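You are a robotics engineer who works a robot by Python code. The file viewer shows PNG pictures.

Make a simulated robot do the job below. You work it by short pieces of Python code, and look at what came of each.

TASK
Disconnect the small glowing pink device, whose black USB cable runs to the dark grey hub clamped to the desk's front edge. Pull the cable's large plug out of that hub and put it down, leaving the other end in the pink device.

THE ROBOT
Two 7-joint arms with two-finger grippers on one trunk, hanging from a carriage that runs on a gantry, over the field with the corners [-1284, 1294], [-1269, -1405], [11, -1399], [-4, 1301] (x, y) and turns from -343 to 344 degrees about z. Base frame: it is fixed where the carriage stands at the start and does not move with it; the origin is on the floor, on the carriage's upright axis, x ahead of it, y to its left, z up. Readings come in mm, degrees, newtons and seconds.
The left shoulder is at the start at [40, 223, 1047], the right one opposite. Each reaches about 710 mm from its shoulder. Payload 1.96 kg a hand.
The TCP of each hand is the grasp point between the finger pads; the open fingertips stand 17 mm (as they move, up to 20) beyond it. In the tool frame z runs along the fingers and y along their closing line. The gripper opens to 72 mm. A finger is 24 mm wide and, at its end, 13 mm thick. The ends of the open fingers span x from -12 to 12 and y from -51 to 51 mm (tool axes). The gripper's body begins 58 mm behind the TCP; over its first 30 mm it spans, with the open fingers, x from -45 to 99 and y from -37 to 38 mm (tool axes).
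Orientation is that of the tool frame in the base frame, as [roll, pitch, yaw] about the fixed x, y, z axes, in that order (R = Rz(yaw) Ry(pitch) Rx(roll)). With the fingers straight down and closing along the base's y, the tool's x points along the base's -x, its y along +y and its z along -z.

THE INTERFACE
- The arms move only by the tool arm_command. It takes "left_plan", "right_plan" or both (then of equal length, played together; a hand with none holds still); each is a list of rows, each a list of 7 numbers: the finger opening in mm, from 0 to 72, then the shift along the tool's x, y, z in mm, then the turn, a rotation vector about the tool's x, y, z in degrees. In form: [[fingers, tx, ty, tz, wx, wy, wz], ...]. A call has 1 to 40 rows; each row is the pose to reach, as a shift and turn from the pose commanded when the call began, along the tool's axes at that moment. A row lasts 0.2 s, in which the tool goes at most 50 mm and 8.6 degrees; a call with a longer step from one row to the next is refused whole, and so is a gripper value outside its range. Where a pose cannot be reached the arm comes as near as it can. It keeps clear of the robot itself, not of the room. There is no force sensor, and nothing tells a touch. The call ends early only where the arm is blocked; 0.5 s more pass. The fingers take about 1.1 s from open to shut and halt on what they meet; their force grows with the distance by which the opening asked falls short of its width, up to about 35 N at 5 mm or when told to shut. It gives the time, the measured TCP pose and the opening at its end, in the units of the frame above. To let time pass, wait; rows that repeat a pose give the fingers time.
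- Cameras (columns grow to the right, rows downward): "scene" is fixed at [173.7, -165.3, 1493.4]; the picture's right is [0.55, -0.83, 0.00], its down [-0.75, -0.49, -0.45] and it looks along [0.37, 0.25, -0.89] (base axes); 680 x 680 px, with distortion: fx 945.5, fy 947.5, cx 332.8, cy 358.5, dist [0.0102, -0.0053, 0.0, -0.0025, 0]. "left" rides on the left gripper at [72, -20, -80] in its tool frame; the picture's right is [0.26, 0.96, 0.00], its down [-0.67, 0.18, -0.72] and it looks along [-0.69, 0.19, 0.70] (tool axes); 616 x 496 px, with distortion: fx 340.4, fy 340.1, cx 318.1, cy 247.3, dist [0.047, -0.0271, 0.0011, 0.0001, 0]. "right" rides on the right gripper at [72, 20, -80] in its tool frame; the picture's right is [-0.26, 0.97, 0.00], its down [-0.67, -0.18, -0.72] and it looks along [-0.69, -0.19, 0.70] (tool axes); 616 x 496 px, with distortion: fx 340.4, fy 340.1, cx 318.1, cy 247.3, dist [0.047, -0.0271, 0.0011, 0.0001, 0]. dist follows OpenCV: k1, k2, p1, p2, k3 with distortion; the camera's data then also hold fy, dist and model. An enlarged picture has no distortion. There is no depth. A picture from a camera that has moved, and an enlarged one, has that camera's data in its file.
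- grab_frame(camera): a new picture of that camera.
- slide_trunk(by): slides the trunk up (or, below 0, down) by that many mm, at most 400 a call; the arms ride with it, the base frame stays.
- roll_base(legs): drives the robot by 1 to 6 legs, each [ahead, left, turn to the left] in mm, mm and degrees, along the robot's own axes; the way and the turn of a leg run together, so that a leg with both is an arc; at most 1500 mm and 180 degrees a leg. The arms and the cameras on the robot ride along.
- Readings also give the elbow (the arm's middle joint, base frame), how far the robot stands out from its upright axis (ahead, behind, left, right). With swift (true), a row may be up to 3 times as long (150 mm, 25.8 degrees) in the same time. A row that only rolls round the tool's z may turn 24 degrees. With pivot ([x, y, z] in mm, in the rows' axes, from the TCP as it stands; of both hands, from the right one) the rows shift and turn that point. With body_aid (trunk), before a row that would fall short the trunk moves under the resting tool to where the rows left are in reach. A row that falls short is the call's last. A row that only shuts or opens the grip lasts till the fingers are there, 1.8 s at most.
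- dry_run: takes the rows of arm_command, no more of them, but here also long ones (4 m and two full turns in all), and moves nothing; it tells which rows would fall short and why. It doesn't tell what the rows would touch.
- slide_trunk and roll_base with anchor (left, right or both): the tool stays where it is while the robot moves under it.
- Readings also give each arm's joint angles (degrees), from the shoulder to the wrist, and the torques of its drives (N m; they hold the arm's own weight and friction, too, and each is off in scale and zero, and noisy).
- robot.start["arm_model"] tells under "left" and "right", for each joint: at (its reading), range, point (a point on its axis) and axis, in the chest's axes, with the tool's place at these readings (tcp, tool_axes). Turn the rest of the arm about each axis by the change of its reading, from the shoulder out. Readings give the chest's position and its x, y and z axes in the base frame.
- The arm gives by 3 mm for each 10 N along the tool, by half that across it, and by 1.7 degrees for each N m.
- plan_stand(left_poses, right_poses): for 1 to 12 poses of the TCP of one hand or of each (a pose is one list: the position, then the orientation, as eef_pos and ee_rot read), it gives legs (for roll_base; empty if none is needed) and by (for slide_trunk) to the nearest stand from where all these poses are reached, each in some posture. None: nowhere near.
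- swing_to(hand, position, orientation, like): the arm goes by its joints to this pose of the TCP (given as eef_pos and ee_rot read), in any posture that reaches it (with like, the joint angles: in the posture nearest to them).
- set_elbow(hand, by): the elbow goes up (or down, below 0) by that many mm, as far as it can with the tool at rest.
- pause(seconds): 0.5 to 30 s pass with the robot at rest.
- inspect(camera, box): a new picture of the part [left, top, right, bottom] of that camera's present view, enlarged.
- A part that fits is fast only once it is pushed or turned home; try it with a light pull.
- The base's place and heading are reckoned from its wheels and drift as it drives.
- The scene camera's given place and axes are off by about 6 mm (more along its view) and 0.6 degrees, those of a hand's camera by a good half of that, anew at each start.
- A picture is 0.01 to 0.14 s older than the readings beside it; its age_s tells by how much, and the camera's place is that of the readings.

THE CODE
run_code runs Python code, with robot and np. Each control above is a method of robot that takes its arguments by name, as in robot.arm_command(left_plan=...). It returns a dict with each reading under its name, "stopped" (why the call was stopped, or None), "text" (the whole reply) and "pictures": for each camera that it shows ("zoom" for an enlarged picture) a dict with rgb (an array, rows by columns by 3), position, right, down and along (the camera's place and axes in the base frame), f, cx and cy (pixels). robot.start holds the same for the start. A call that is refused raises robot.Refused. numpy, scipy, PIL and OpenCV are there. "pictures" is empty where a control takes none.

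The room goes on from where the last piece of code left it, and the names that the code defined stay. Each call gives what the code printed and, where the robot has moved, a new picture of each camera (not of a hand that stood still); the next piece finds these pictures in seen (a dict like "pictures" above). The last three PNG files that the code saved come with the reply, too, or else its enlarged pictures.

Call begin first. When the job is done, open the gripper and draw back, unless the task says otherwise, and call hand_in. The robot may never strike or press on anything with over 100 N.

Request:
begin()

```text
The code runs in /workdir/runs/start0.
time: 0.0
left_eef_pos: [404.2, 92.0, 964.9]
left_ee_rot: [-179.9, -0.1, -179.9]
left_finger_gap: 71.8
left_joint angles: [151.6, -3.6, 26.4, 95.9, 16.8, -55.8, 11.1]
left_joint torques: [8.89, 2.68, 1.23, -6.36, -0.03, -0.04, -0.14]
left_elbow: [187.5, 194.9, 1265.2]
right_eef_pos: [370.9, -212.4, 943.8]
right_ee_rot: [180.0, -0.1, 180.0]
right_finger_gap: 72.0
right_joint angles: [160.2, 3.9, 6.6, 113.6, 8.6, -46.7, -1.3]
right_joint torques: [8.65, -1.16, 0.14, -6.81, 0.09, 0.07, 0.14]
right_elbow: [154.0, -237.7, 1282.2]
trunk travel left (down, up): [-450.0, 390.0]
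robot x, y, heading: [0.8, -1.1, -0.1]
stands out: [449.0, 94.0, 278.0, 286.0]
chest position: [-0.5, 0.6, 1046.0]
chest axes: [[1.0, 0.0, 0.0], [0.0, 1.0, 0.0], [0.0, 0.0, 1.0]]
at 0 s; pictures: scene, right, left
```

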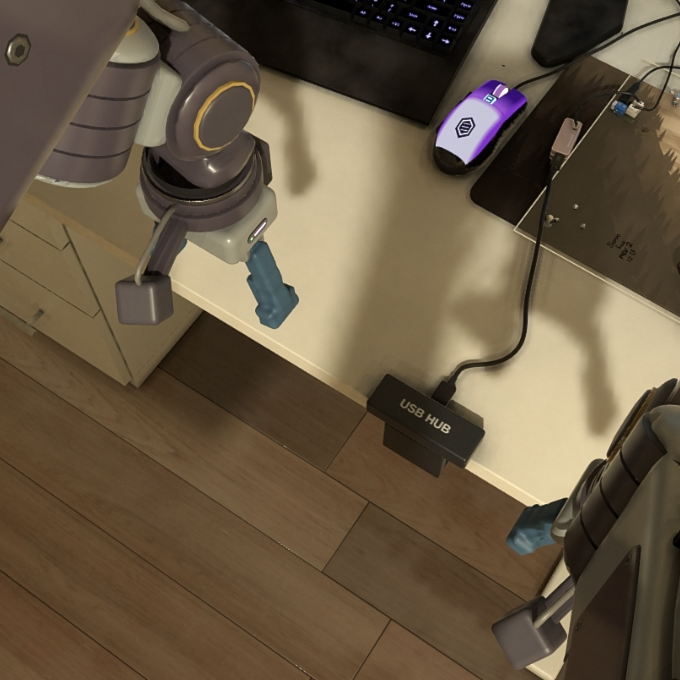

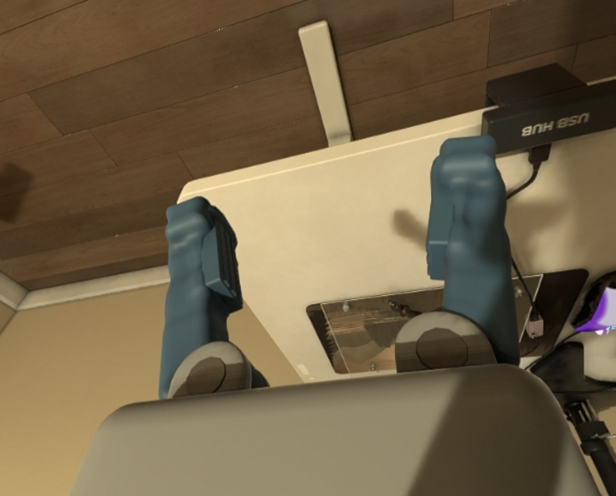

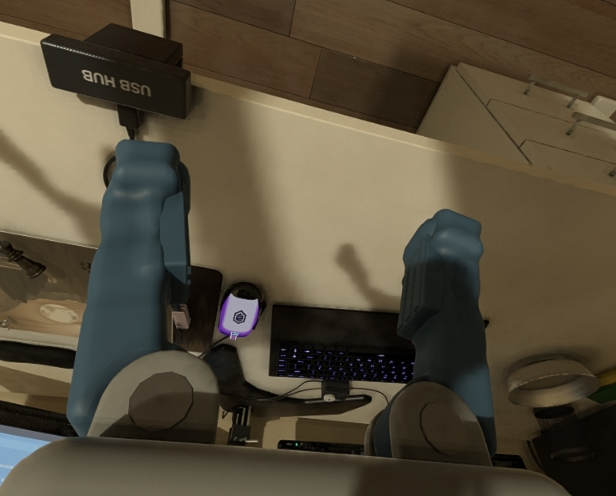

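```python
print(robot.start.keys())
for k,p in robot.start['pictures'].items():
    print(k,{a:b for a,b in p.items() if a!='rgb'})
print(robot.start['arm_model'])
a=robot.inspect(camera='scene',box=[350,330,530,510])
b=robot.inspect(camera='scene',box=[500,60,680,240])
c=robot.inspect(camera='left',box=[30,10,210,170])
print(a['text'])
```

```text
dict_keys(['stopped', 'text', 'time', 'left_eef_pos', 'left_ee_rot', 'left_finger_gap', 'left_joint angles', 'left_joint torques', 'left_elbow', 'right_eef_pos', 'right_ee_rot', 'right_finger_gap', 'right_joint angles', 'right_joint torques', 'right_elbow', 'trunk travel left (down, up)', 'robot x, y, heading', 'stands out', 'chest position', 'chest axes', 'pictures', 'arm_model'])
scene {'position': array([ 173.7, -165.3, 1493.4]), 'right': array([ 0.5515, -0.8342,  0.    ]), 'down': array([-0.7454, -0.4928, -0.4489]), 'along': array([ 0.3744,  0.2475, -0.8936]), 'f': 945.5, 'cx': 332.8, 'cy': 358.5, 'fy': 947.5, 'dist': array([ 0.0102, -0.0053,  0.    , -0.0025,  0.    ]), 'model': 'radial', 'age_s': 0.036}
right {'position': array([ 298.3, -191.9, 1024.4]), 'right': array([ 2.622e-01,  9.650e-01, -9.000e-04]), 'down': array([ 0.6727, -0.1821,  0.7172]), 'along': array([ 0.692 , -0.1887, -0.6969]), 'f': 340.4, 'cx': 318.1, 'cy': 247.3, 'fy': 340.1, 'dist': array([ 0.047 , -0.0271,  0.0011,  0.0001,  0.    ]), 'model': 'radial', 'age_s': 0.03}
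left {'position': array([ 332.3,   72.3, 1043.9]), 'right': array([-2.626e-01,  9.649e-01, -6.000e-04]), 'down': array([0.6744, 0.184 , 0.715 ]), 'along': array([ 0.69  ,  0.1873, -0.6991]), 'f': 340.4, 'cx': 318.1, 'cy': 247.3, 'fy': 340.1, 'dist': array([ 0.047 , -0.0271,  0.0011,  0.0001,  0.    ]), 'model': 'radial', 'age_s': 0.042}
{'left': {'at': [151.6, -3.61, 26.44, 95.91, 16.77, -55.78, 11.11], 'range': [[-66.0, 170.0], [-23.0, 147.0], [-147.0, 147.0], [2.0, 144.0], [-84.0, 84.0], [-115.0, 115.0], [-172.0, 172.0]], 'point': [[40.0, 157.9, 0.0], [40.0, 222.7, 0.0], [77.1, 217.8, 68.7], [185.2, 193.9, 216.3], [347.7, 102.1, 129.4], [404.0, 91.0, 90.3], [404.0, 91.0, 35.3]], 'axis': [[0.0, -1.0, 0.0], [-0.8796, 0.0, 0.4757], [-0.4747, 0.063, -0.8779], [0.4185, 0.8936, -0.1622], [0.5519, -0.1084, 0.8268], [-0.1926, -0.9813, -0.0001], [0.0001, -0.0001, 1.0]], 'slides': [False, False, False, False, False, False, False], 'tcp': [404.0, 91.0, -82.7], 'tool_axes': [[-1.0, -0.0001, 0.0001], [-0.0001, 1.0, 0.0001], [-0.0001, 0.0001, -1.0]]}, 'right': {'at': [160.16, 3.88, 6.59, 113.61, 8.56, -46.7, -1.34], 'range': [[-66.0, 170.0], [-23.0, 147.0], [-147.0, 147.0], [2.0, 144.0], [-84.0, 84.0], [-115.0, 115.0], [-172.0, 172.0]], 'point': [[40.0, -157.9, 0.0], [40.0, -222.7, 0.0], [66.5, -228.0, 73.4], [154.3, -237.1, 235.4], [320.8, -210.6, 117.3], [371.3, -211.8, 69.7], [371.3, -211.8, 14.7]], 'axis': [[0.0, -1.0, 0.0], [0.9406, 0.0, -0.3394], [0.3387, -0.0676, 0.9385], [-0.0851, 0.9911, 0.1021], [-0.6856, 0.0161, -0.7278], [-0.0234, -0.9997, 0.0], [0.0001, 0.0, -1.0]], 'slides': [False, False, False, False, False, False, False], 'tcp': [371.3, -211.8, -103.3], 'tool_axes': [[-1.0, 0.0, -0.0001], [0.0, 1.0, 0.0], [0.0001, 0.0, -1.0]]}}
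3.77 times; it has an f, cx and cy of its own
at 0 s; pictures: 002_zoom.png, 003_zoom.png, 004_zoom.png
```

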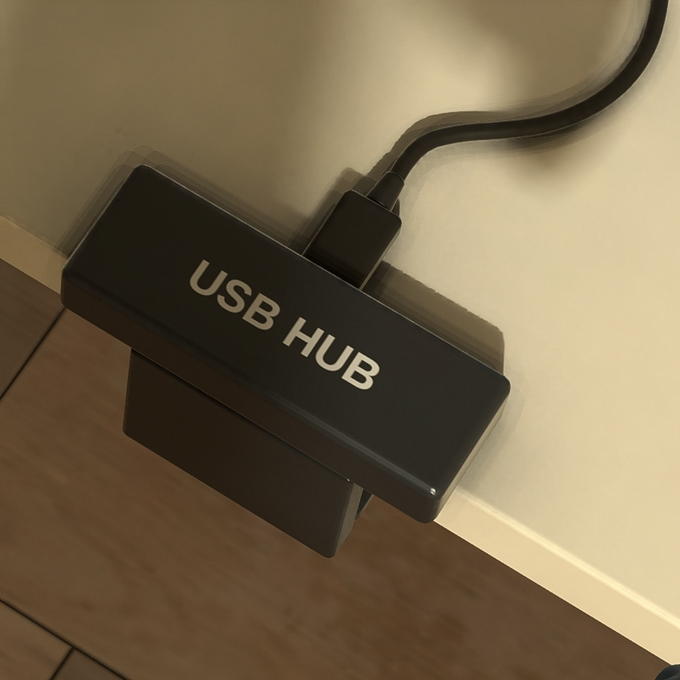

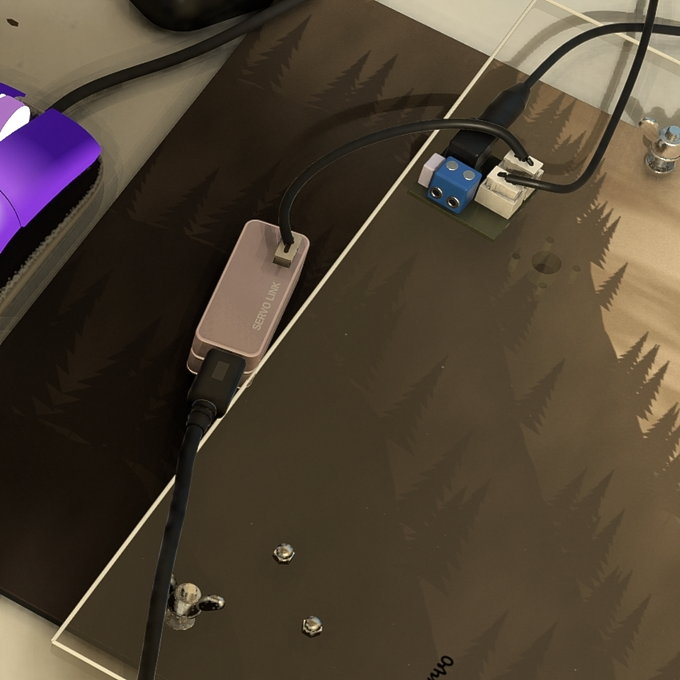

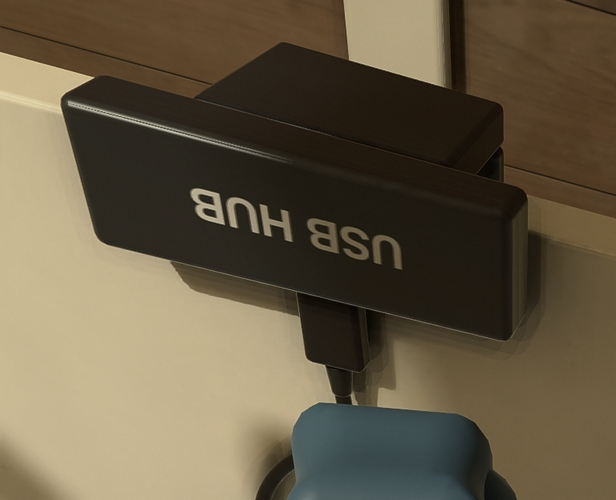

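```python
import cv2
from scipy.spatial.transform import Rotation as Rot
from PIL import Image
def ray(p,u,v):
    f=p['f']; fy=p.get('fy',f)
    if p.get('dist') is not None and np.any(np.array(p['dist'])!=0):
        K=np.array([[f,0,p['cx']],[0,fy,p['cy']],[0,0,1]])
        x,y=cv2.undistortPoints(np.array([[[u,v]]],float),K,np.array(p['dist'],float))[0,0]
    else:
        x=(u-p['cx'])/f; y=(v-p['cy'])/fy
    d=x*np.array(p['right'])+y*np.array(p['down'])+np.array(p['along'])
    return np.array(p['position'],float), d/np.linalg.norm(d)
def tri(*obs):
    A=np.zeros((3,3)); b=np.zeros(3); rs=[ray(*o) for o in obs]
    for o,d in rs:
        M=np.eye(3)-np.outer(d,d); A+=M; b+=M@o
    X=np.linalg.solve(A,b)
    return X.round(1), [round(float(np.linalg.norm(np.cross(X-o,d))),1) for o,d in rs]
def onz(p,u,v,z):
    o,d=ray(p,u,v); return (o+d*(z-o[2])/d[2]).round(1)
def proj(p,X):
    q=np.array(X,float)-p['position']; c=np.array([q@p['right'],q@p['down'],q@p['along']])
    f=p['f']; K=np.array([[f,0,p['cx']],[0,p.get('fy',f),p['cy']],[0,0,1]])
    return cv2.projectPoints(c[None],np.zeros(3),np.zeros(3),K,np.array(p.get('dist',np.zeros(5)),float))[0][0,0].round(1)
zs=a['pictures']['zoom']; zl=c['pictures']['zoom']; zp=b['pictures']['zoom']
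d=robot.inspect(camera='right',box=[456,40,616,200]); zr=d['pictures']['zoom']
print({k:v for k,v in zs.items() if k!='rgb'})
print('far-left corner',tri((zs,141,166),(zl,510,338)))
print('far-right',tri((zs,510,380),(zl,100,243)))
print('near-right',tri((zs,434,492),(zl,65,102)))
print('near-left',tri((zs,66,270),(zl,511,211)))
print('plug left',tri((zs,349,192),(zl,358,371)))
print('plug right',tri((zs,400,220),(zl,307,360)))
```

```text
{'position': array([ 173.7, -165.3, 1493.4]), 'right': array([ 0.5515, -0.8342,  0.    ]), 'down': array([-0.7454, -0.4928, -0.4489]), 'along': array([ 0.3744,  0.2475, -0.8936]), 'f': 3567.6, 'cx': -65.1, 'cy': 108.2, 'age_s': 0.036}
far-left corner (array([500.8,  -6.4, 743.6]), [1.0, 1.0])
far-right (array([ 495.4, -105.6,  756.4]), [1.2, 1.2])
near-right (array([ 461.9, -104.7,  757.1]), [1.9, 1.9])
near-left (array([466.7,  -6.2, 743.4]), [2.9, 2.9])
plug left (array([522.7, -50. , 742.9]), [0.4, 0.4])
plug right (array([522.5, -63.6, 743.9]), [0.4, 0.4])
at 0 s; pictures: 005_zoom.png
```

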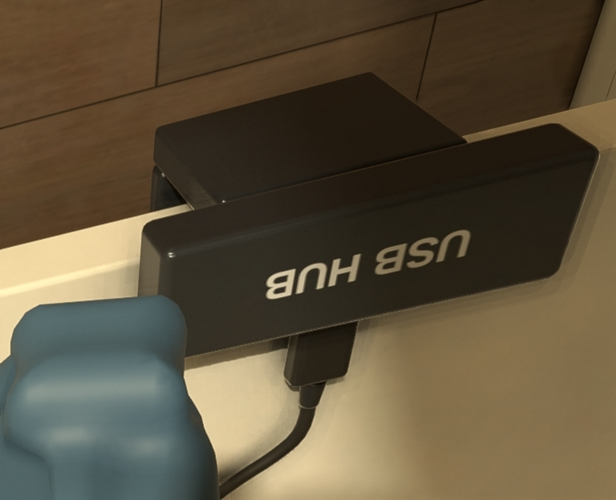

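```python
st=dict(robot.start)
def upd(r):
    global st
    for k,v in r.items():
        if k not in('pictures',): st[k]=v
    return r
def pose(h):
    return np.array(st[h+'_eef_pos'],float), Rot.from_euler('xyz',st[h+'_ee_rot'],degrees=True)
grip={'left':72,'right':72}
def rows_to(h,P,R=None,g=None,step=30,astep=6,hold=1):
    p0,R0=pose(h)
    if R is None: R=R0
    if g is None: g=grip[h]
    t=R0.inv().apply(np.array(P,float)-p0); w=(R0.inv()*R).as_rotvec(degrees=True)
    n=int(max(1,np.ceil(np.linalg.norm(t)/step),np.ceil(np.linalg.norm(w)/astep)))
    rows=[[float(g)]+list(t*(i/n))+list(w*(i/n)) for i in range(1,n+1)]
    rows+= [rows[-1]]*hold
    return [[float(x) for x in r] for r in rows]
def show(r,h=None):
    for hh in ([h] if h else ['left','right']):
        print(hh,r[hh+'_eef_pos'],r[hh+'_ee_rot'],'gap',r[hh+'_finger_gap'],'q',r[hh+'_joint angles'],'tau',r[hh+'_joint torques'],'elbow',r[hh+'_elbow'])
    print('t',r['time'],'stopped',r['stopped'],'chest',r['chest position'])
def move(h,P,R=None,g=None,**k):
    rows=rows_to(h,P,R,g,**k)
    if g is not None: grip[h]=g
    r=upd(robot.arm_command(**{h+'_plan':rows})); show(r,h); return r
def dry(h,P,R=None,**k):
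    print(robot.dry_run(**{h+'_plan':rows_to(h,P,R,**k)})['text'])
DOWN=Rot.from_euler('xyz',[180,0,180],degrees=True)
dry('right',[515,-57,750],DOWN)
r=move('right',[500,-75,880],DOWN)
print(r['text'])
```

```text
every row is in reach
right [500.2, -75.6, 880.9] [-179.9, -0.3, -179.9] gap 72.0 q [123.9, -13.4, 14.9, 62.8, 10.3, -60.1, 10.4] tau [14.09, 3.38, 0.18, -7.44, -0.01, 0.13, 0.16] elbow [263.2, -153.0, 1164.0]
t 2.0 stopped None chest [-0.6, 0.5, 1046.0]
time: 2.0
left_eef_pos: [404.1, 91.8, 964.9]
left_ee_rot: [-179.9, -0.1, -179.9]
left_finger_gap: 71.8
left_joint angles: [151.6, -3.6, 26.4, 95.9, 16.8, -55.8, 11.1]
left_joint torques: [8.52, 2.96, 1.3, -6.63, -0.07, -0.05, -0.12]
left_elbow: [187.5, 194.9, 1265.2]
right_eef_pos: [500.2, -75.6, 880.9]
right_ee_rot: [-179.9, -0.3, -179.9]
right_finger_gap: 72.0
right_joint angles: [123.9, -13.4, 14.9, 62.8, 10.3, -60.1, 10.4]
right_joint torques: [14.09, 3.38, 0.18, -7.44, -0.01, 0.13, 0.16]
right_elbow: [263.2, -153.0, 1164.0]
right joints allow a turn about the tool's z of: [220.0, -260.0]
trunk travel left (down, up): [-450.0, 390.0]
robot x, y, heading: [0.8, -1.1, -0.1]
stands out: [545.0, 94.0, 278.0, 284.0]
chest position: [-0.6, 0.5, 1046.0]
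chest axes: [[1.0, 0.0, -0.0001], [0.0, 1.0, -0.0001], [0.0001, 0.0001, 1.0]]
at 2 s; pictures: scene, right
```

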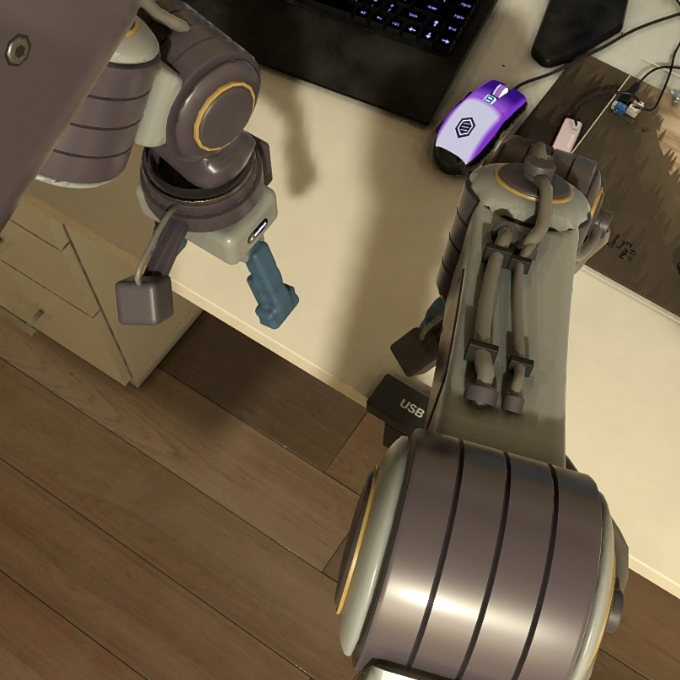

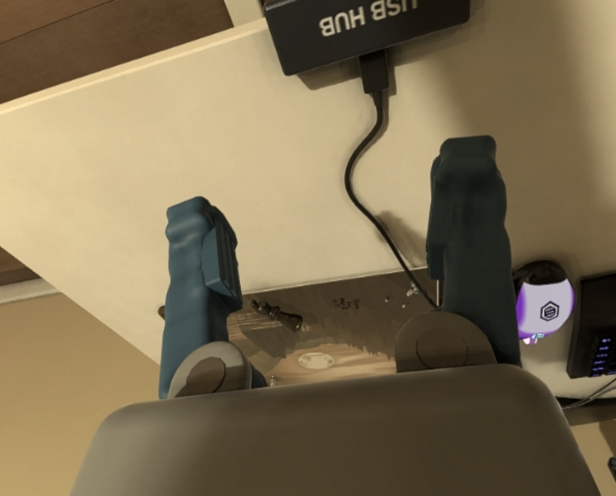

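```python
V={}
V['r1']=robot.inspect(camera='right',box=[250,0,480,185])['pictures']['zoom']
r=move('right',[440,-75,840],DOWN)
p=robot.grab_frame(camera='right')['pictures']['right']; u=proj(p,[505,-57,745]); print(u)
V['r2']=robot.inspect(camera='right',box=[int(u[0]-115),max(0,int(u[1]-92)),int(u[0]+115),max(0,int(u[1]-92))+185])['pictures']['zoom']
```

```text
right [441.9, -74.0, 839.4] [-180.0, 0.3, -179.9] gap 72.0 q [130.0, -11.7, 19.8, 85.8, 10.9, -42.8, 14.0] tau [12.37, 4.0, 0.58, -6.21, 0.0, 0.09, 0.16] elbow [252.3, -161.1, 1190.6]
t 3.1 stopped None chest [-0.6, 0.6, 1046.0]
[371.5 196.9]
at 3 s; pictures: scene, right, 009_zoom.png, 012_zoom.png
```

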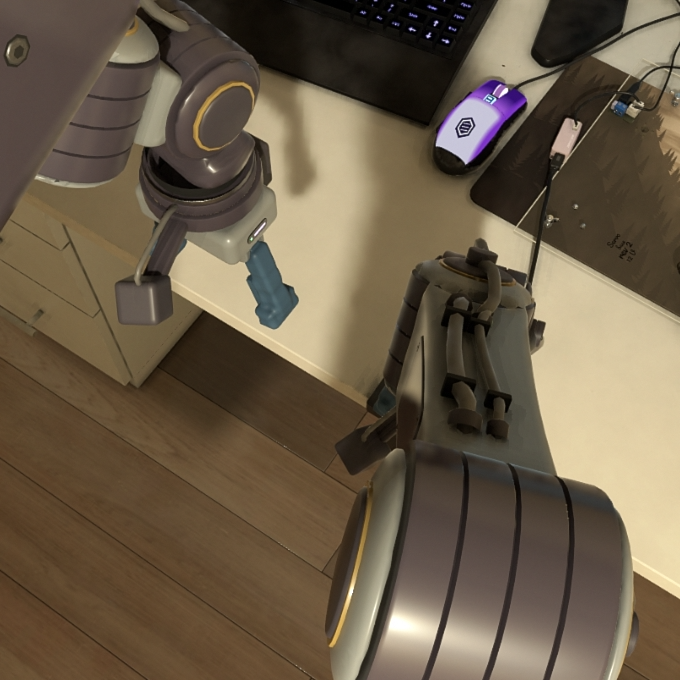

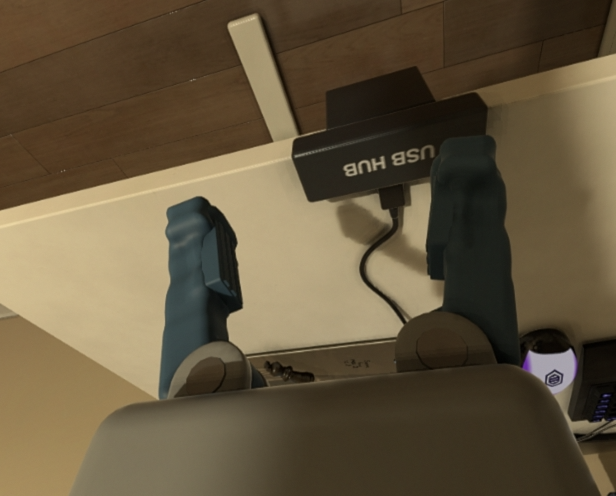

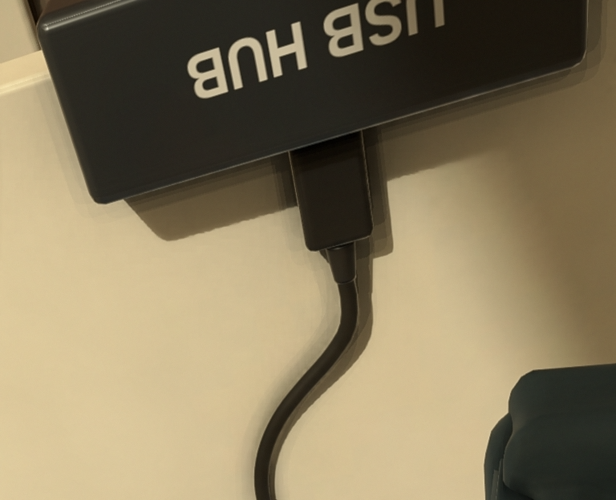

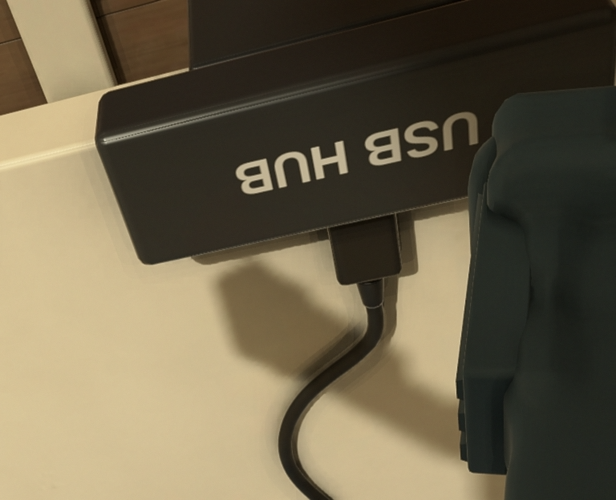

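```python
r1,r2=V['r1'],V['r2']
print('plug rear -y',tri((r1,309,249),(r2,340,283),(zr,291,387),(zs,400,220),(zl,307,360)))
print('plug rear +y',tri((r1,369,237),(r2,398,273),(zr,346,375),(zs,349,192),(zl,358,371)))
print('r only', tri((r1,309,249),(r2,340,283),(zr,291,387)),tri((r1,369,237),(r2,398,273),(zr,346,375)))
print('relief end',tri((r1,347,283),(r2,373,307),(zr,309,407),(zs,396,174)))
print('H feature (top of right stem)',tri((r1,307,66),(r2,347,173),(zr,358,280)))
print('B',tri((r1,226,93),(r2,272,191),(zr,292,297)))
print('hub far -y',tri((r1,100,202),(r2,148,263),(zs,510,382),(zl,100,243)))
print('hub far +y',tri((r1,582,64),(zr,558,276),(zs,141,166),(zl,510,338)))
print('hub near -y',tri((r1,46,27),(r2,105,141),(zr,172,255),(zs,434,492)))
S0=robot.start['pictures']
for z in (720,725,730,735): print(z,onz(zs,680,625,z),onz(zr,0,298,z),onz(r2,0,163,z),onz(zl,0,95,z))
```

```text
plug rear -y (array([513.5, -56. , 754.3]), [4.4, 5.5, 3.1, 10.0, 2.9])
plug rear +y (array([512.6, -42.7, 755.9]), [3.9, 5.3, 3.6, 10.1, 2.1])
r only (array([514. , -51.6, 750.1]), [0.1, 1.3, 1.2]) (array([513.7, -38.1, 751.2]), [0.9, 1.4, 1.0])
relief end (array([526.9, -47.6, 747.2]), [3.6, 3.2, 4.1, 10.5])
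H feature (top of right stem) (array([475.6, -46.6, 762.4]), [0.7, 1.2, 0.8])
B (array([476.1, -61.9, 762.1]), [0.6, 1.2, 0.8])
hub far -y (array([492.9, -98.8, 756.1]), [6.5, 6.3, 7.6, 5.9])
hub far +y (array([487.9,  -2.7, 766.8]), [3.5, 4.0, 9.1, 2.3])
hub near -y (array([460.8, -95. , 755.4]), [3.1, 2.9, 4.8, 10.1])
720 [ 481.6 -163.8  720. ] [ 482.8 -125.6  720. ] [ 477.7 -127.4  720. ] [ 479.1 -143.5  720. ]
725 [ 479.6 -163.8  725. ] [ 479.8 -126.7  725. ] [ 474.9 -125.6  725. ] [ 476.8 -140.2  725. ]
730 [ 477.6 -163.8  730. ] [ 476.8 -127.8  730. ] [ 472.1 -123.7  730. ] [ 474.5 -136.8  730. ]
735 [ 475.6 -163.8  735. ] [ 473.7 -128.9  735. ] [ 469.4 -121.9  735. ] [ 472.3 -133.5  735. ]
at 3 s; pictures: none, as the robot has not moved
```

```python
print('kbd',onz(S0['scene'],430,125,735),onz(S0['scene'],265,70,735),'mouse',onz(S0['scene'],450,175,735),'pink',onz(S0['scene'],562,150,745),'mat',onz(S0['scene'],472,195,735),'plate',onz(S0['scene'],515,230,745))
for uv in [(457,372),(475,364),(500,363),(520,345),(527,310),(535,260),(545,200),(553,167)]: print(uv,onz(S0['scene'],*uv,738))
RL=Rot.from_euler('z',-90,degrees=True)*DOWN
print(RL.as_matrix().round(2))
RL2=Rot.from_euler('x',-20,degrees=True)*RL
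print(RL2.as_matrix().round(2))
dry('left',[520,110,900],RL)
dry('left',[520,100,800],RL2)
```

```text
kbd [769.2 108.8 735. ] [736.4 292.4 735. ] mouse [725.8  59.8 735. ] pink [806.8 -20.8 745. ] mat [716.7  29.5 735. ] plate [696.7 -27.4 745. ]
(457, 372) [539.9 -55.5 738. ]
(475, 364) [555.6 -64.9 738. ]
(500, 363) [568.8 -83.1 738. ]
(520, 345) [594.6 -89.4 738. ]
(527, 310) [630.1 -77.5 738. ]
(535, 260) [682.1 -58.1 738. ]
(545, 200) [748.7 -33.8 738. ]
(553, 167) [788.8 -21.7 738. ]
[[-0.  1.  0.]
 [ 1.  0.  0.]
 [ 0.  0. -1.]]
[[-0.    1.    0.  ]
 [ 0.94  0.   -0.34]
 [-0.34  0.   -0.94]]
every row is in reach
every row is in reach
at 3 s; pictures: scene
```

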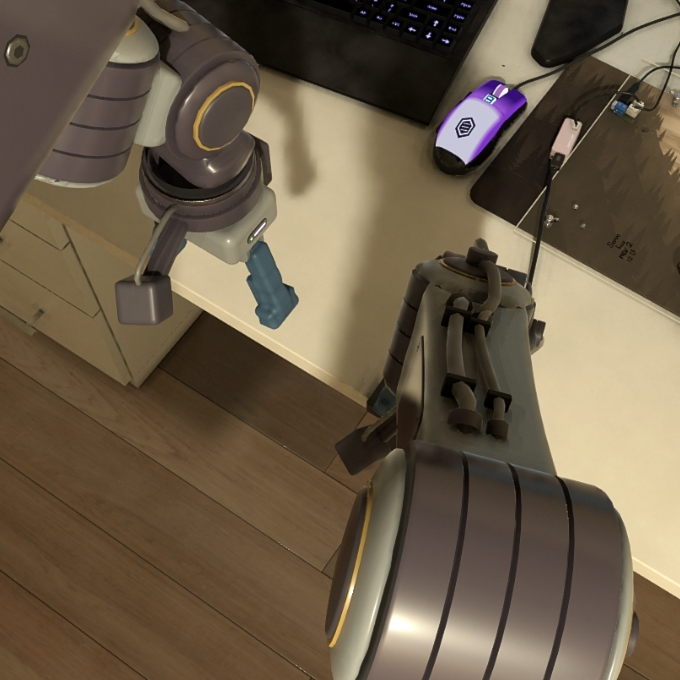

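```python
RL=Rot.from_euler('z',-105,degrees=True)*DOWN
RL2=RL*Rot.from_euler('y',-20,degrees=True)
print(RL2.as_matrix().round(2))
r=move('left',[535,120,900],RL)
r=move('left',[540,95,810],RL2)
p=robot.grab_frame(camera='left')['pictures']['left']; u=proj(p,[505,-45,745]); print(u)
def zoom(cam,X,w=60):
    p=robot.grab_frame(camera=cam)['pictures'][cam]; u=proj(p,X); H,W=p['rgb'].shape[:2]
    h=w*H/W
    l=int(np.clip(u[0]-w,0,W-2*w)); t=int(np.clip(u[1]-h,0,H-2*h))
    return robot.inspect(camera=cam,box=[l,t,int(l+2*w),int(t+2*h)])['pictures']['zoom']
V['l1']=zoom('left',[505,-45,745],70)
```

```text
[[ 0.24  0.97 -0.09]
 [ 0.91 -0.26 -0.33]
 [-0.34  0.   -0.94]]
left [533.8, 119.1, 900.4] [-179.8, -0.1, 75.1] gap 71.8 q [118.0, -11.2, -2.9, 47.9, -21.4, -68.6, -76.3] tau [12.23, 1.65, 0.32, -6.5, -0.06, 0.03, -0.15] elbow [278.9, 172.3, 1142.3]
t 7.1 stopped None chest [-0.5, 0.7, 1046.0]
left [540.4, 95.1, 809.4] [179.8, 20.0, 74.8] gap 71.8 q [95.8, -1.9, 12.2, 29.5, -21.8, -68.9, -81.3] tau [13.59, 1.08, 1.52, -6.44, -0.45, 0.05, -0.11] elbow [301.6, 206.1, 1049.2]
t 8.5 stopped None chest [-0.4, 0.6, 1046.0]
[282.5 238.2]
at 8 s; pictures: scene, left, 021_zoom.png
```

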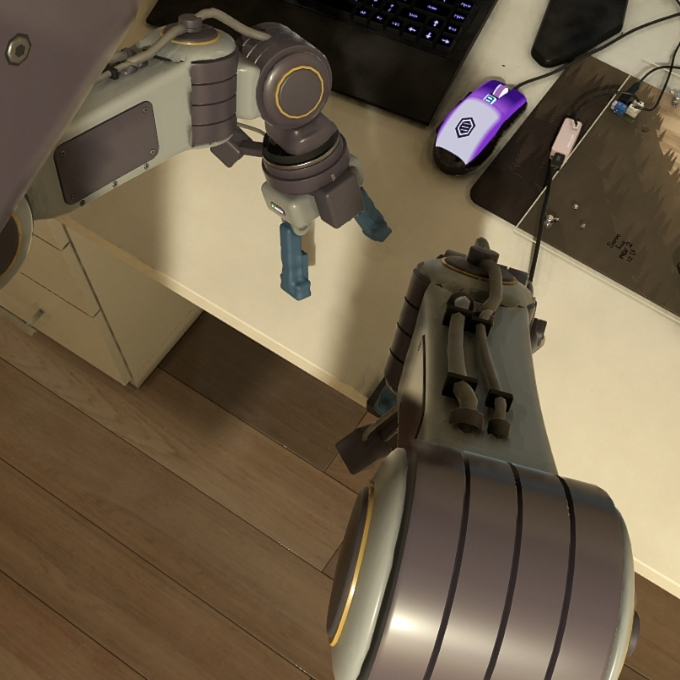

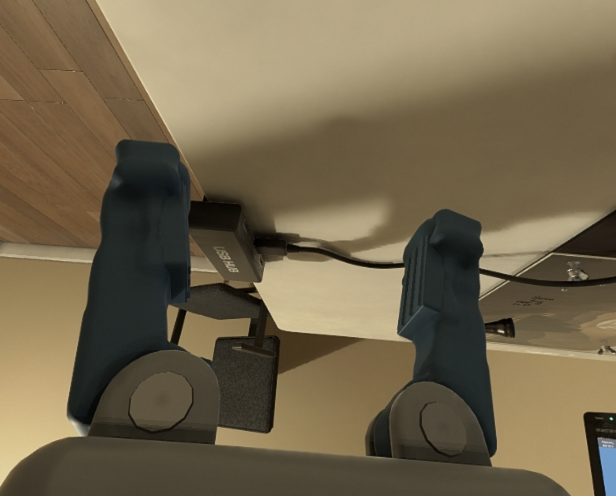

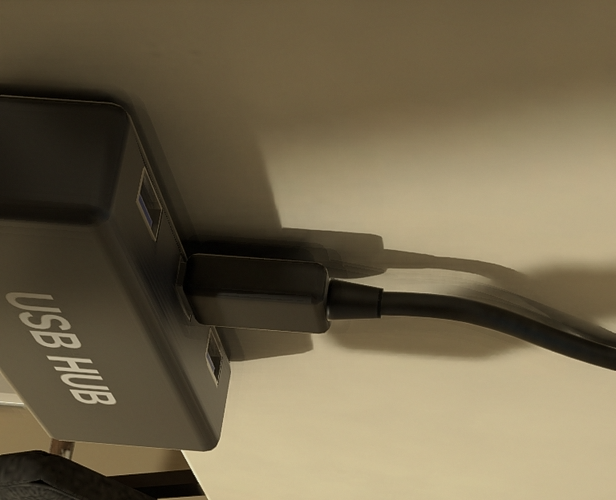

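```python
l1=V['l1']
Image.fromarray(l1['rgb']).rotate(180).resize((1232,1000),Image.LANCZOS).save('l1.png')
print('relief end',tri((r1,347,283),(r2,373,307),(zr,309,407),(l1,381,303)))
print('relief end L',tri((l1,381,303),(zl,343,398)))
print('plug rear +y top',tri((r1,369,237),(r2,398,273),(l1,325,300)))
print('plug rear -y top',tri((r1,309,249),(r2,340,283),(l1,325,332)))
print('hub far -y top',tri((r1,100,202),(r2,148,263),(l1,212,449)))
print('hub far +y top',tri((r1,582,64),(zr,558,276),(l1,103,221),(zl,510,338)))
def ony(p,u,v,y):
    o,d=ray(p,u,v); return (o+d*(y-o[1])/d[1]).round(1)
for y in (0,3,6): print('hub +y: top',ony(l1,103,221,y),'bottom',ony(l1,122,103,y))
for y in (-96,-94): print('hub -y: top',ony(l1,212,449,y),'bottom',ony(l1,230,362,y))
for y in (-37,-39): print('plug side: top rear',ony(l1,325,300,y),'bottom rear',ony(l1,325,263,y),'top front',ony(l1,190,292,y),'bottom front',ony(l1,192,255,y))
```

```text
relief end (array([520.5, -45.4, 753.3]), [2.0, 1.1, 1.5, 1.9])
relief end L (array([520.9, -48.1, 754.5]), [3.6, 3.6])
plug rear +y top (array([510.4, -38.9, 755.7]), [2.1, 1.8, 0.7])
plug rear -y top (array([509.3, -51.9, 756.2]), [2.2, 1.7, 0.8])
hub far -y top (array([484.6, -90.3, 766.6]), [2.7, 2.0, 1.1])
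hub far +y top (array([485.8,   1. , 766.2]), [2.1, 0.3, 3.3, 1.7])
hub +y: top [482.3   0.  763.7] bottom [481.4   0.  743.8]
hub +y: top [483.3   3.  765.2] bottom [482.4   3.  745.6]
hub +y: top [484.3   6.  766.8] bottom [483.4   6.  747.4]
hub -y: top [482.3 -96.  765.1] bottom [483. -96. 746.]
hub -y: top [482.7 -94.  765.8] bottom [483.5 -94.  746.8]
plug side: top rear [510.1 -37.  756.9] bottom rear [509.2 -37.  750.1] top front [487.2 -37.  757.3] bottom front [486.4 -37.  750.4]
plug side: top rear [509.8 -39.  756. ] bottom rear [508.9 -39.  749.1] top front [486.7 -39.  756.4] bottom front [485.9 -39.  749.4]
at 8 s; pictures: l1.png
```

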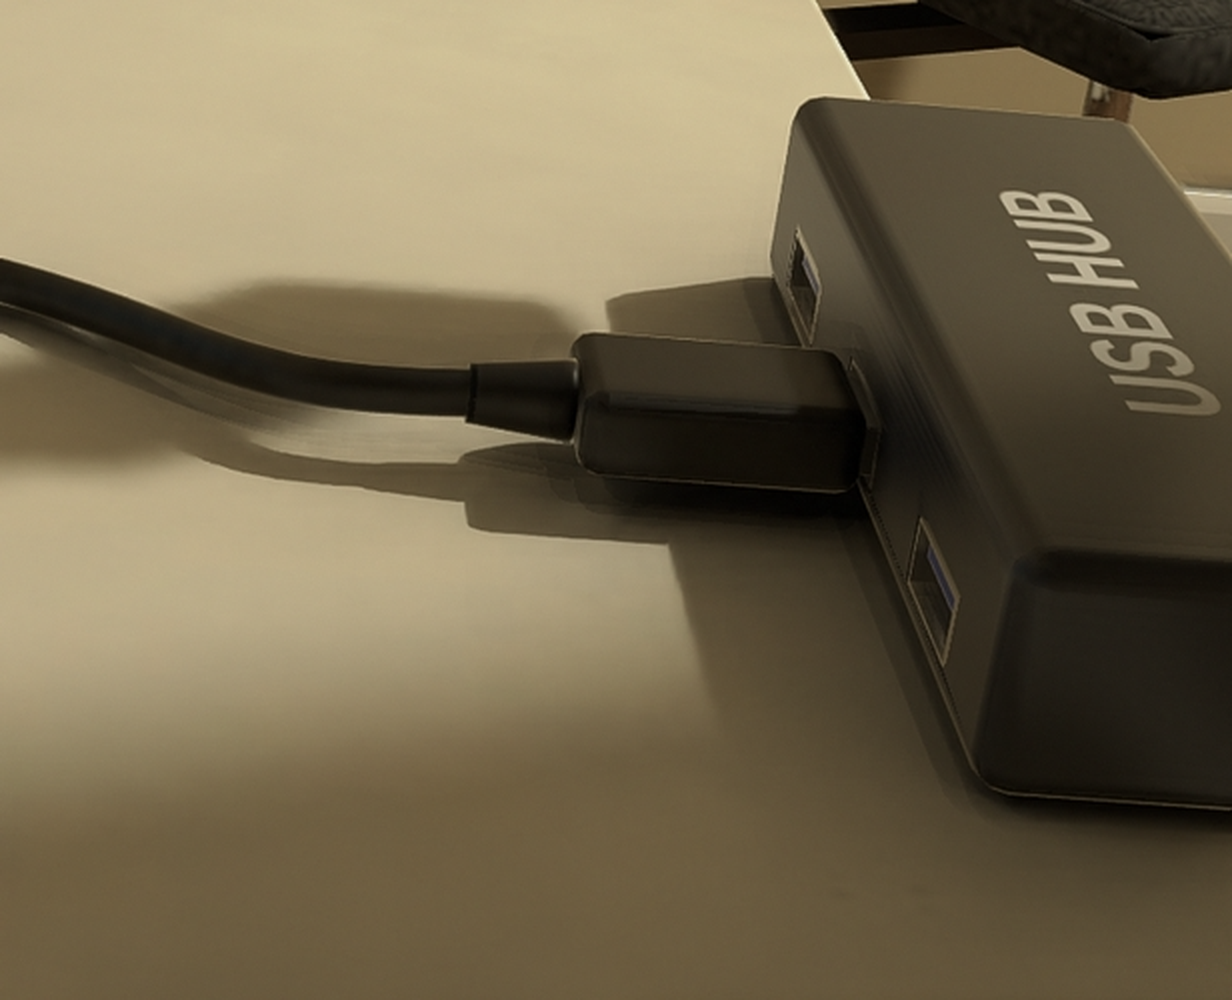

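```python
for nm,p,pts in [('r1',r1,[(120,199),(570,70)]),('r2',r2,[(160,262),(465,197)]),('zr',zr,[(190,358),(545,280)]),('zl',zl,[(110,247),(500,339)]),('zs',zs,[(500,373),(150,167)])]:
    A,B=[onz(p,*q,766) for q in pts]; print(nm,A,B,np.degrees(np.arctan2(-(B-A)[0],(B-A)[1])))
r=move('right',[503,-45,835],DOWN,g=40)
r=move('right',[503,-45,805],DOWN,hold=3)
V['l2']=zoom('left',[500,-45,770],70)
V['r3']=zoom('right',[500,-45,770],110)
```

```text
r1 [488.2 -86.7 766. ] [488.5  -0.8 766. ] -0.20010086112067918
r2 [483.  -87.6 766. ] [483.3 -25.7 766. ] -0.2776833485427019
zr [486.2 -86.8 766. ] [486.1  -2.  766. ] 0.06756574640826657
zl [489.1 -97.4 766. ] [488.1  -3.2 766. ] 0.6082126048261627
zs [ 492.6 -103.5  766. ] [492.9 -12.6 766. ] -0.1890942953437311
right [500.9, -45.0, 835.4] [-180.0, 0.0, 180.0] gap 40.0 q [115.4, -17.7, 14.8, 56.0, 11.3, -57.7, 12.5] tau [14.08, 2.01, 0.14, -7.07, 0.08, 0.12, 0.17] elbow [274.3, -137.3, 1125.2]
t 9.6 stopped None chest [-0.6, 0.5, 1046.0]
right [503.8, -44.9, 805.0] [-180.0, 0.2, -179.8] gap 40.0 q [110.4, -18.3, 13.4, 53.6, 11.2, -55.2, 12.4] tau [14.35, 2.03, 0.03, -6.98, 0.1, 0.13, 0.15] elbow [279.9, -132.4, 1105.4]
t 10.6 stopped None chest [-0.5, 0.6, 1046.0]
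at 11 s; pictures: scene, right, 026_zoom.png, 028_zoom.png
```

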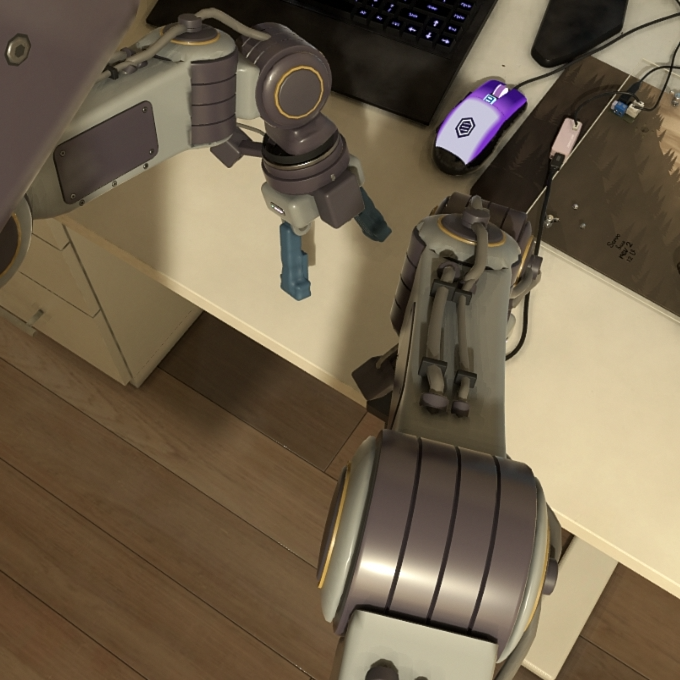

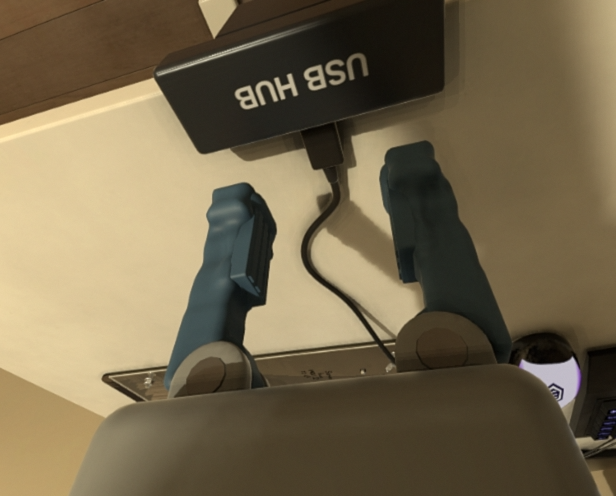

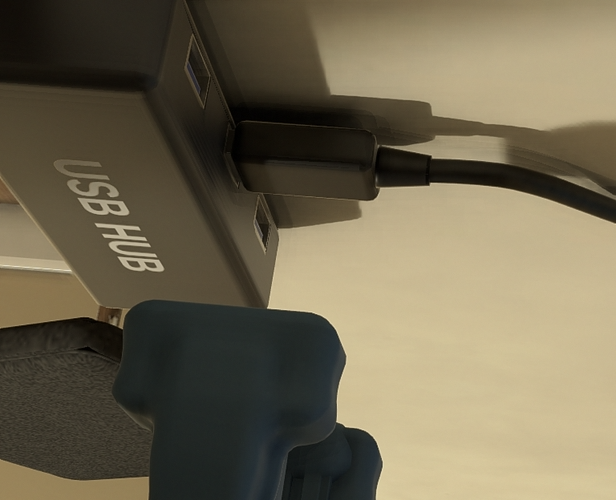

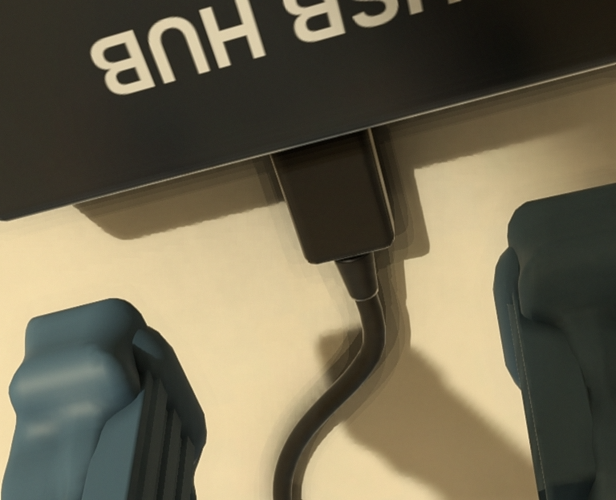

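```python
l2,r3=V['l2'],V['r3']
for y in (-11,-14,-17): print(y,'tip',ony(l2,135,300,y),ony(l2,322,313,y),'sides',ony(l2,113,385,y),ony(l2,346,360,y))
print('plug rear +y top',tri((r1,369,237),(r2,398,273),(r3,391,245),(l2,375,166)))
print('plug rear -y top',tri((r1,309,249),(r2,340,283),(r3,312,263),(l2,375,199)))
print('r only',tri((r1,369,237),(r2,398,273),(r3,391,245)),tri((r1,309,249),(r2,340,283),(r3,312,263)))
print('r3+l2',tri((r3,391,245),(l2,375,166)),tri((r3,312,263),(l2,375,199)),tri((r3,366,298),(l2,429,171)))
for z in (784,786,788): print(z,'tips in right cam',onz(r3,30,318,z),onz(r3,120,298,z),onz(r3,520,203,z))
im=Image.fromarray(seen['right']['rgb']).resize((1848,1488),Image.LANCZOS).crop((450,200,1500,1000)); 
from PIL import ImageDraw
dr=ImageDraw.Draw(im); P,R=pose('right')
for t in [(12,20,19),(12,-20,19),(-12,20,19),(-12,-20,19),(12,33,19),(12,-33,19),(0,0,0),(0,0,19),(0,0,50)]:
    u=proj(seen['right'],P+R.apply(t))*3+1-np.array([450,200]); dr.ellipse([u[0]-3,u[1]-3,u[0]+3,u[1]+3],fill='red'); dr.text((u[0]+5,u[1]),str(t),fill='yellow')
im.save('ov.png')
```

```text
-11 tip [482.8 -11.  792.1] [509.8 -11.  791.9] sides [482.2 -11.  804.8] [514.1 -11.  798.5]
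-14 tip [481.9 -14.  791.1] [509.2 -14.  790.9] sides [481.2 -14.  804. ] [513.6 -14.  797.6]
-17 tip [481.  -17.  790.1] [508.7 -17.  789.9] sides [480.3 -17.  803.1] [513.2 -17.  796.7]
plug rear +y top (array([510.9, -37.7, 755.5]), [2.1, 2.3, 2.5, 1.0])
plug rear -y top (array([509.9, -50.5, 756.1]), [2.1, 2.5, 3.0, 1.1])
r only (array([518.6, -37.2, 743.1]), [0.7, 0.6, 1.0]) (array([518. , -51. , 743.3]), [1.0, 0.7, 1.3])
r3+l2 (array([510.4, -35.2, 757.3]), [0.3, 0.3]) (array([509.5, -47.3, 758.2]), [0.0, 0.0]) (array([519.4, -41.1, 755.3]), [0.4, 0.4])
784 tips in right cam [491.9 -79.4 784. ] [492.1 -67.1 784. ] [491.9 -17.4 784. ]
786 tips in right cam [490.7 -78.3 786. ] [490.9 -66.3 786. ] [490.7 -17.6 786. ]
788 tips in right cam [489.5 -77.2 788. ] [489.6 -65.4 788. ] [489.5 -17.7 788. ]
at 11 s; pictures: ov.png
```

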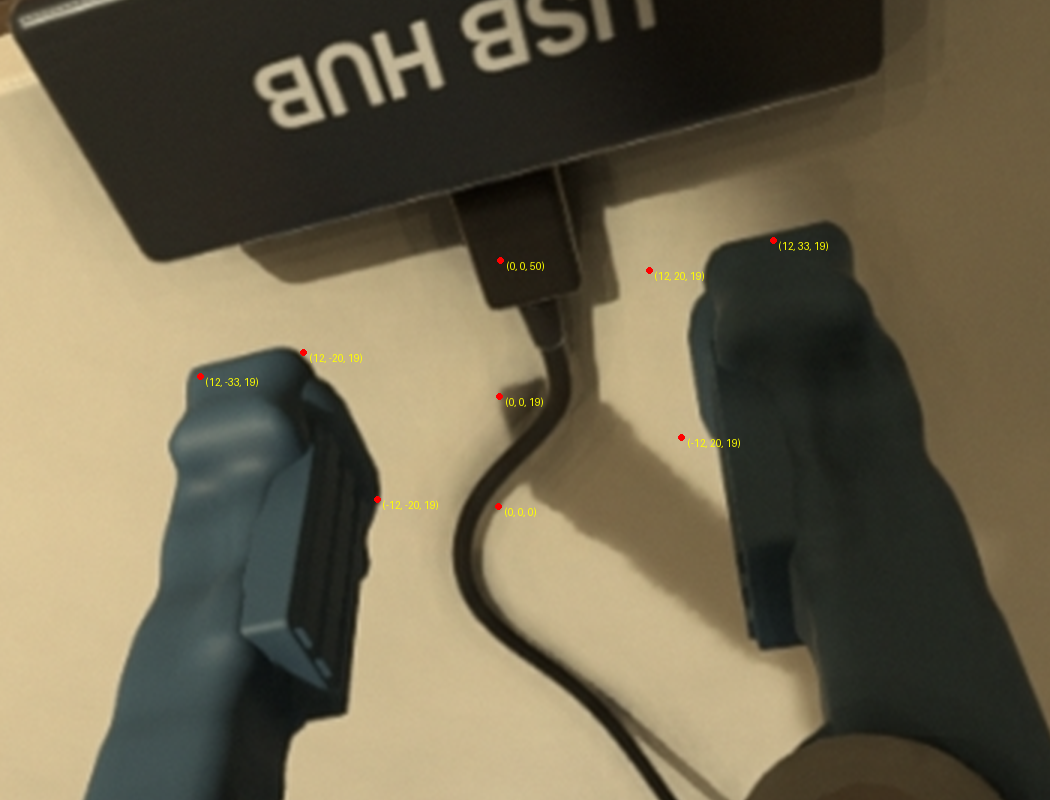

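```python
for z in (745,750,755): print(z,onz(r3,391,245,z),onz(r3,312,263,z))
r=move('right',[509.5,-46.5,787],DOWN,g=34,hold=3)
V['l3']=zoom('left',[500,-45,765],60)
V['r4']=zoom('right',[505,-45,760],110)
```

```text
745 [517.8 -36.2 745. ] [517.7 -49.7 745. ]
750 [514.7 -35.7 750. ] [514.6 -48.8 750. ]
755 [511.6 -35.3 755. ] [511.5 -47.9 755. ]
right [509.4, -45.9, 786.8] [179.9, -0.1, 179.6] gap 34.0 q [105.6, -18.7, 11.5, 48.4, 11.1, -56.0, 12.3] tau [14.56, 0.86, 0.01, -7.04, 0.14, 0.16, 0.17] elbow [283.0, -131.5, 1087.5]
t 11.5 stopped None chest [-0.5, 0.6, 1046.0]
at 12 s; pictures: scene, right, 032_zoom.png, 034_zoom.png
```

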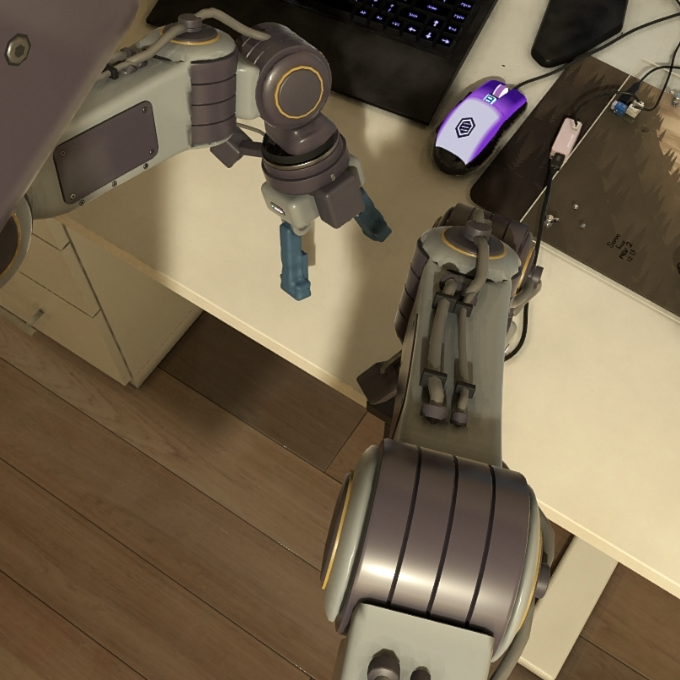

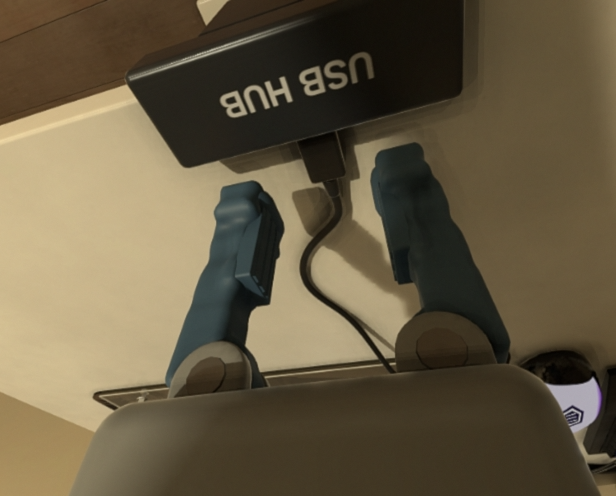

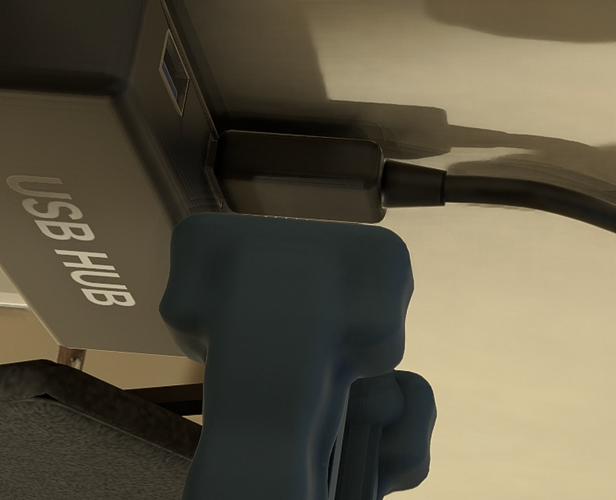

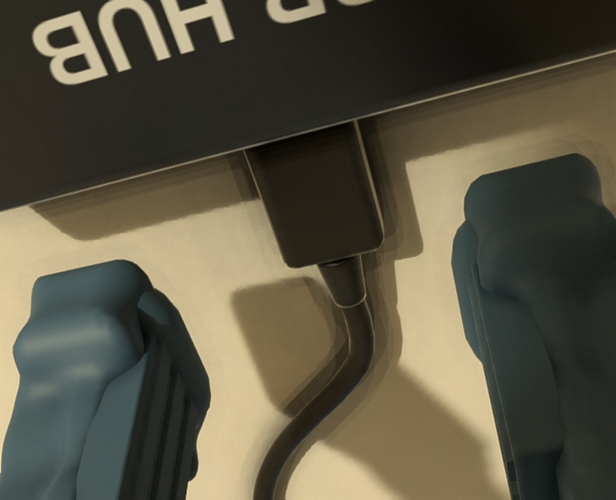

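```python
l3,r4=V['l3'],V['r4']
for y in (-10,-13,-16): print(y,'tip',ony(l3,185,213,y),ony(l3,385,226,y),'side',ony(l3,160,310,y),ony(l3,413,280,y-12))
for y in (-36,-38): print('plug',ony(l3,382,180,y),ony(l3,378,143,y),ony(l3,222,132,y),'hub face',ony(l3,208,175,y))
# right camera: fingertip edge vs plug
for z in (767,): 
    a1,a2,a3,a4=[onz(r4,*q,z) for q in [(36,279),(135,261),(470,179),(590,153)]]; print(a1,a2,a3,a4,'mid',(a1+a2+a3+a4)/4)
for z in (745,750,755): print(z,onz(r4,381,247,z),onz(r4,288,266,z))
print('r only',tri((r1,369,237),(r2,398,273),(r3,391,245),(r4,381,247)),tri((r1,309,249),(r2,340,283),(r3,312,263),(r4,288,266)))
print(tri((r3,391,245),(r4,381,247)),tri((r3,312,263),(r4,288,266)))
# finger tip corner seen by both
print('finger +y outer -x tip',tri((r4,588,153),(l3,182,214)))
print('plug',tri((r4,381,247),(l3,382,180)),tri((r4,288,266),(l3,382,220)))
```

```text
-10 tip [490.4 -10.  775. ] [515.8 -10.  774.7] side [489.6 -10.  788.1] [518.6 -22.  777. ]
-13 tip [489.6 -13.  773.7] [515.3 -13.  773.5] side [488.8 -13.  787.1] [518.3 -25.  775.8]
-16 tip [488.8 -16.  772.5] [514.9 -16.  772.2] side [487.9 -16.  786. ] [517.9 -28.  774.7]
plug [510.6 -36.  756.6] [509.3 -36.  750.8] [486.4 -36.  750.9] hub face [485.6 -36.  757.9]
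plug [510.3 -38.  755.7] [509.  -38.  749.9] [485.9 -38.  749.9] hub face [485. -38. 757.]
[495.5 -77.6 767. ] [496.3 -64.8 767. ] [496.2 -23.9 767. ] [496.6 -10.5 767. ] mid [496.15 -44.2  767.  ]
745 [517.1 -37.5 745. ] [516.6 -51.6 745. ]
750 [513.8 -37.1 750. ] [513.3 -50.6 750. ]
755 [510.4 -36.6 755. ] [510.  -49.5 755. ]
r only (array([518.4, -37.4, 743.4]), [0.6, 0.5, 1.1, 0.3]) (array([517.3, -51.2, 744.1]), [0.7, 0.6, 1.6, 0.6])
(array([524.5, -37.8, 734. ]), [0.7, 0.7]) (array([512.4, -49.2, 752.5]), [1.1, 1.1])
finger +y outer -x tip (array([490.6, -11.7, 775.1]), [1.0, 1.0])
plug (array([510.2, -36.7, 756. ]), [0.4, 0.4]) (array([509.1, -49.3, 756.9]), [0.4, 0.4])
at 12 s; pictures: none, as the robot has not moved
```

```python
r=move('right',[508.5,-45.6,764],DOWN,g=34,step=8,hold=3)
V['l4']=zoom('left',[500,-35,760],60)
V['r5']=zoom('right',[505,-45,752],110)
```

```text
right [508.7, -45.8, 763.4] [180.0, 0.0, -180.0] gap 34.0 q [101.5, -19.2, 10.1, 45.5, 10.7, -54.9, 11.8] tau [14.19, 0.18, -0.18, -6.98, 0.1, 0.13, 0.14] elbow [285.9, -133.7, 1068.9]
t 12.8 stopped None chest [-0.5, 0.6, 1046.0]
at 13 s; pictures: scene, right, 038_zoom.png, 040_zoom.png
```

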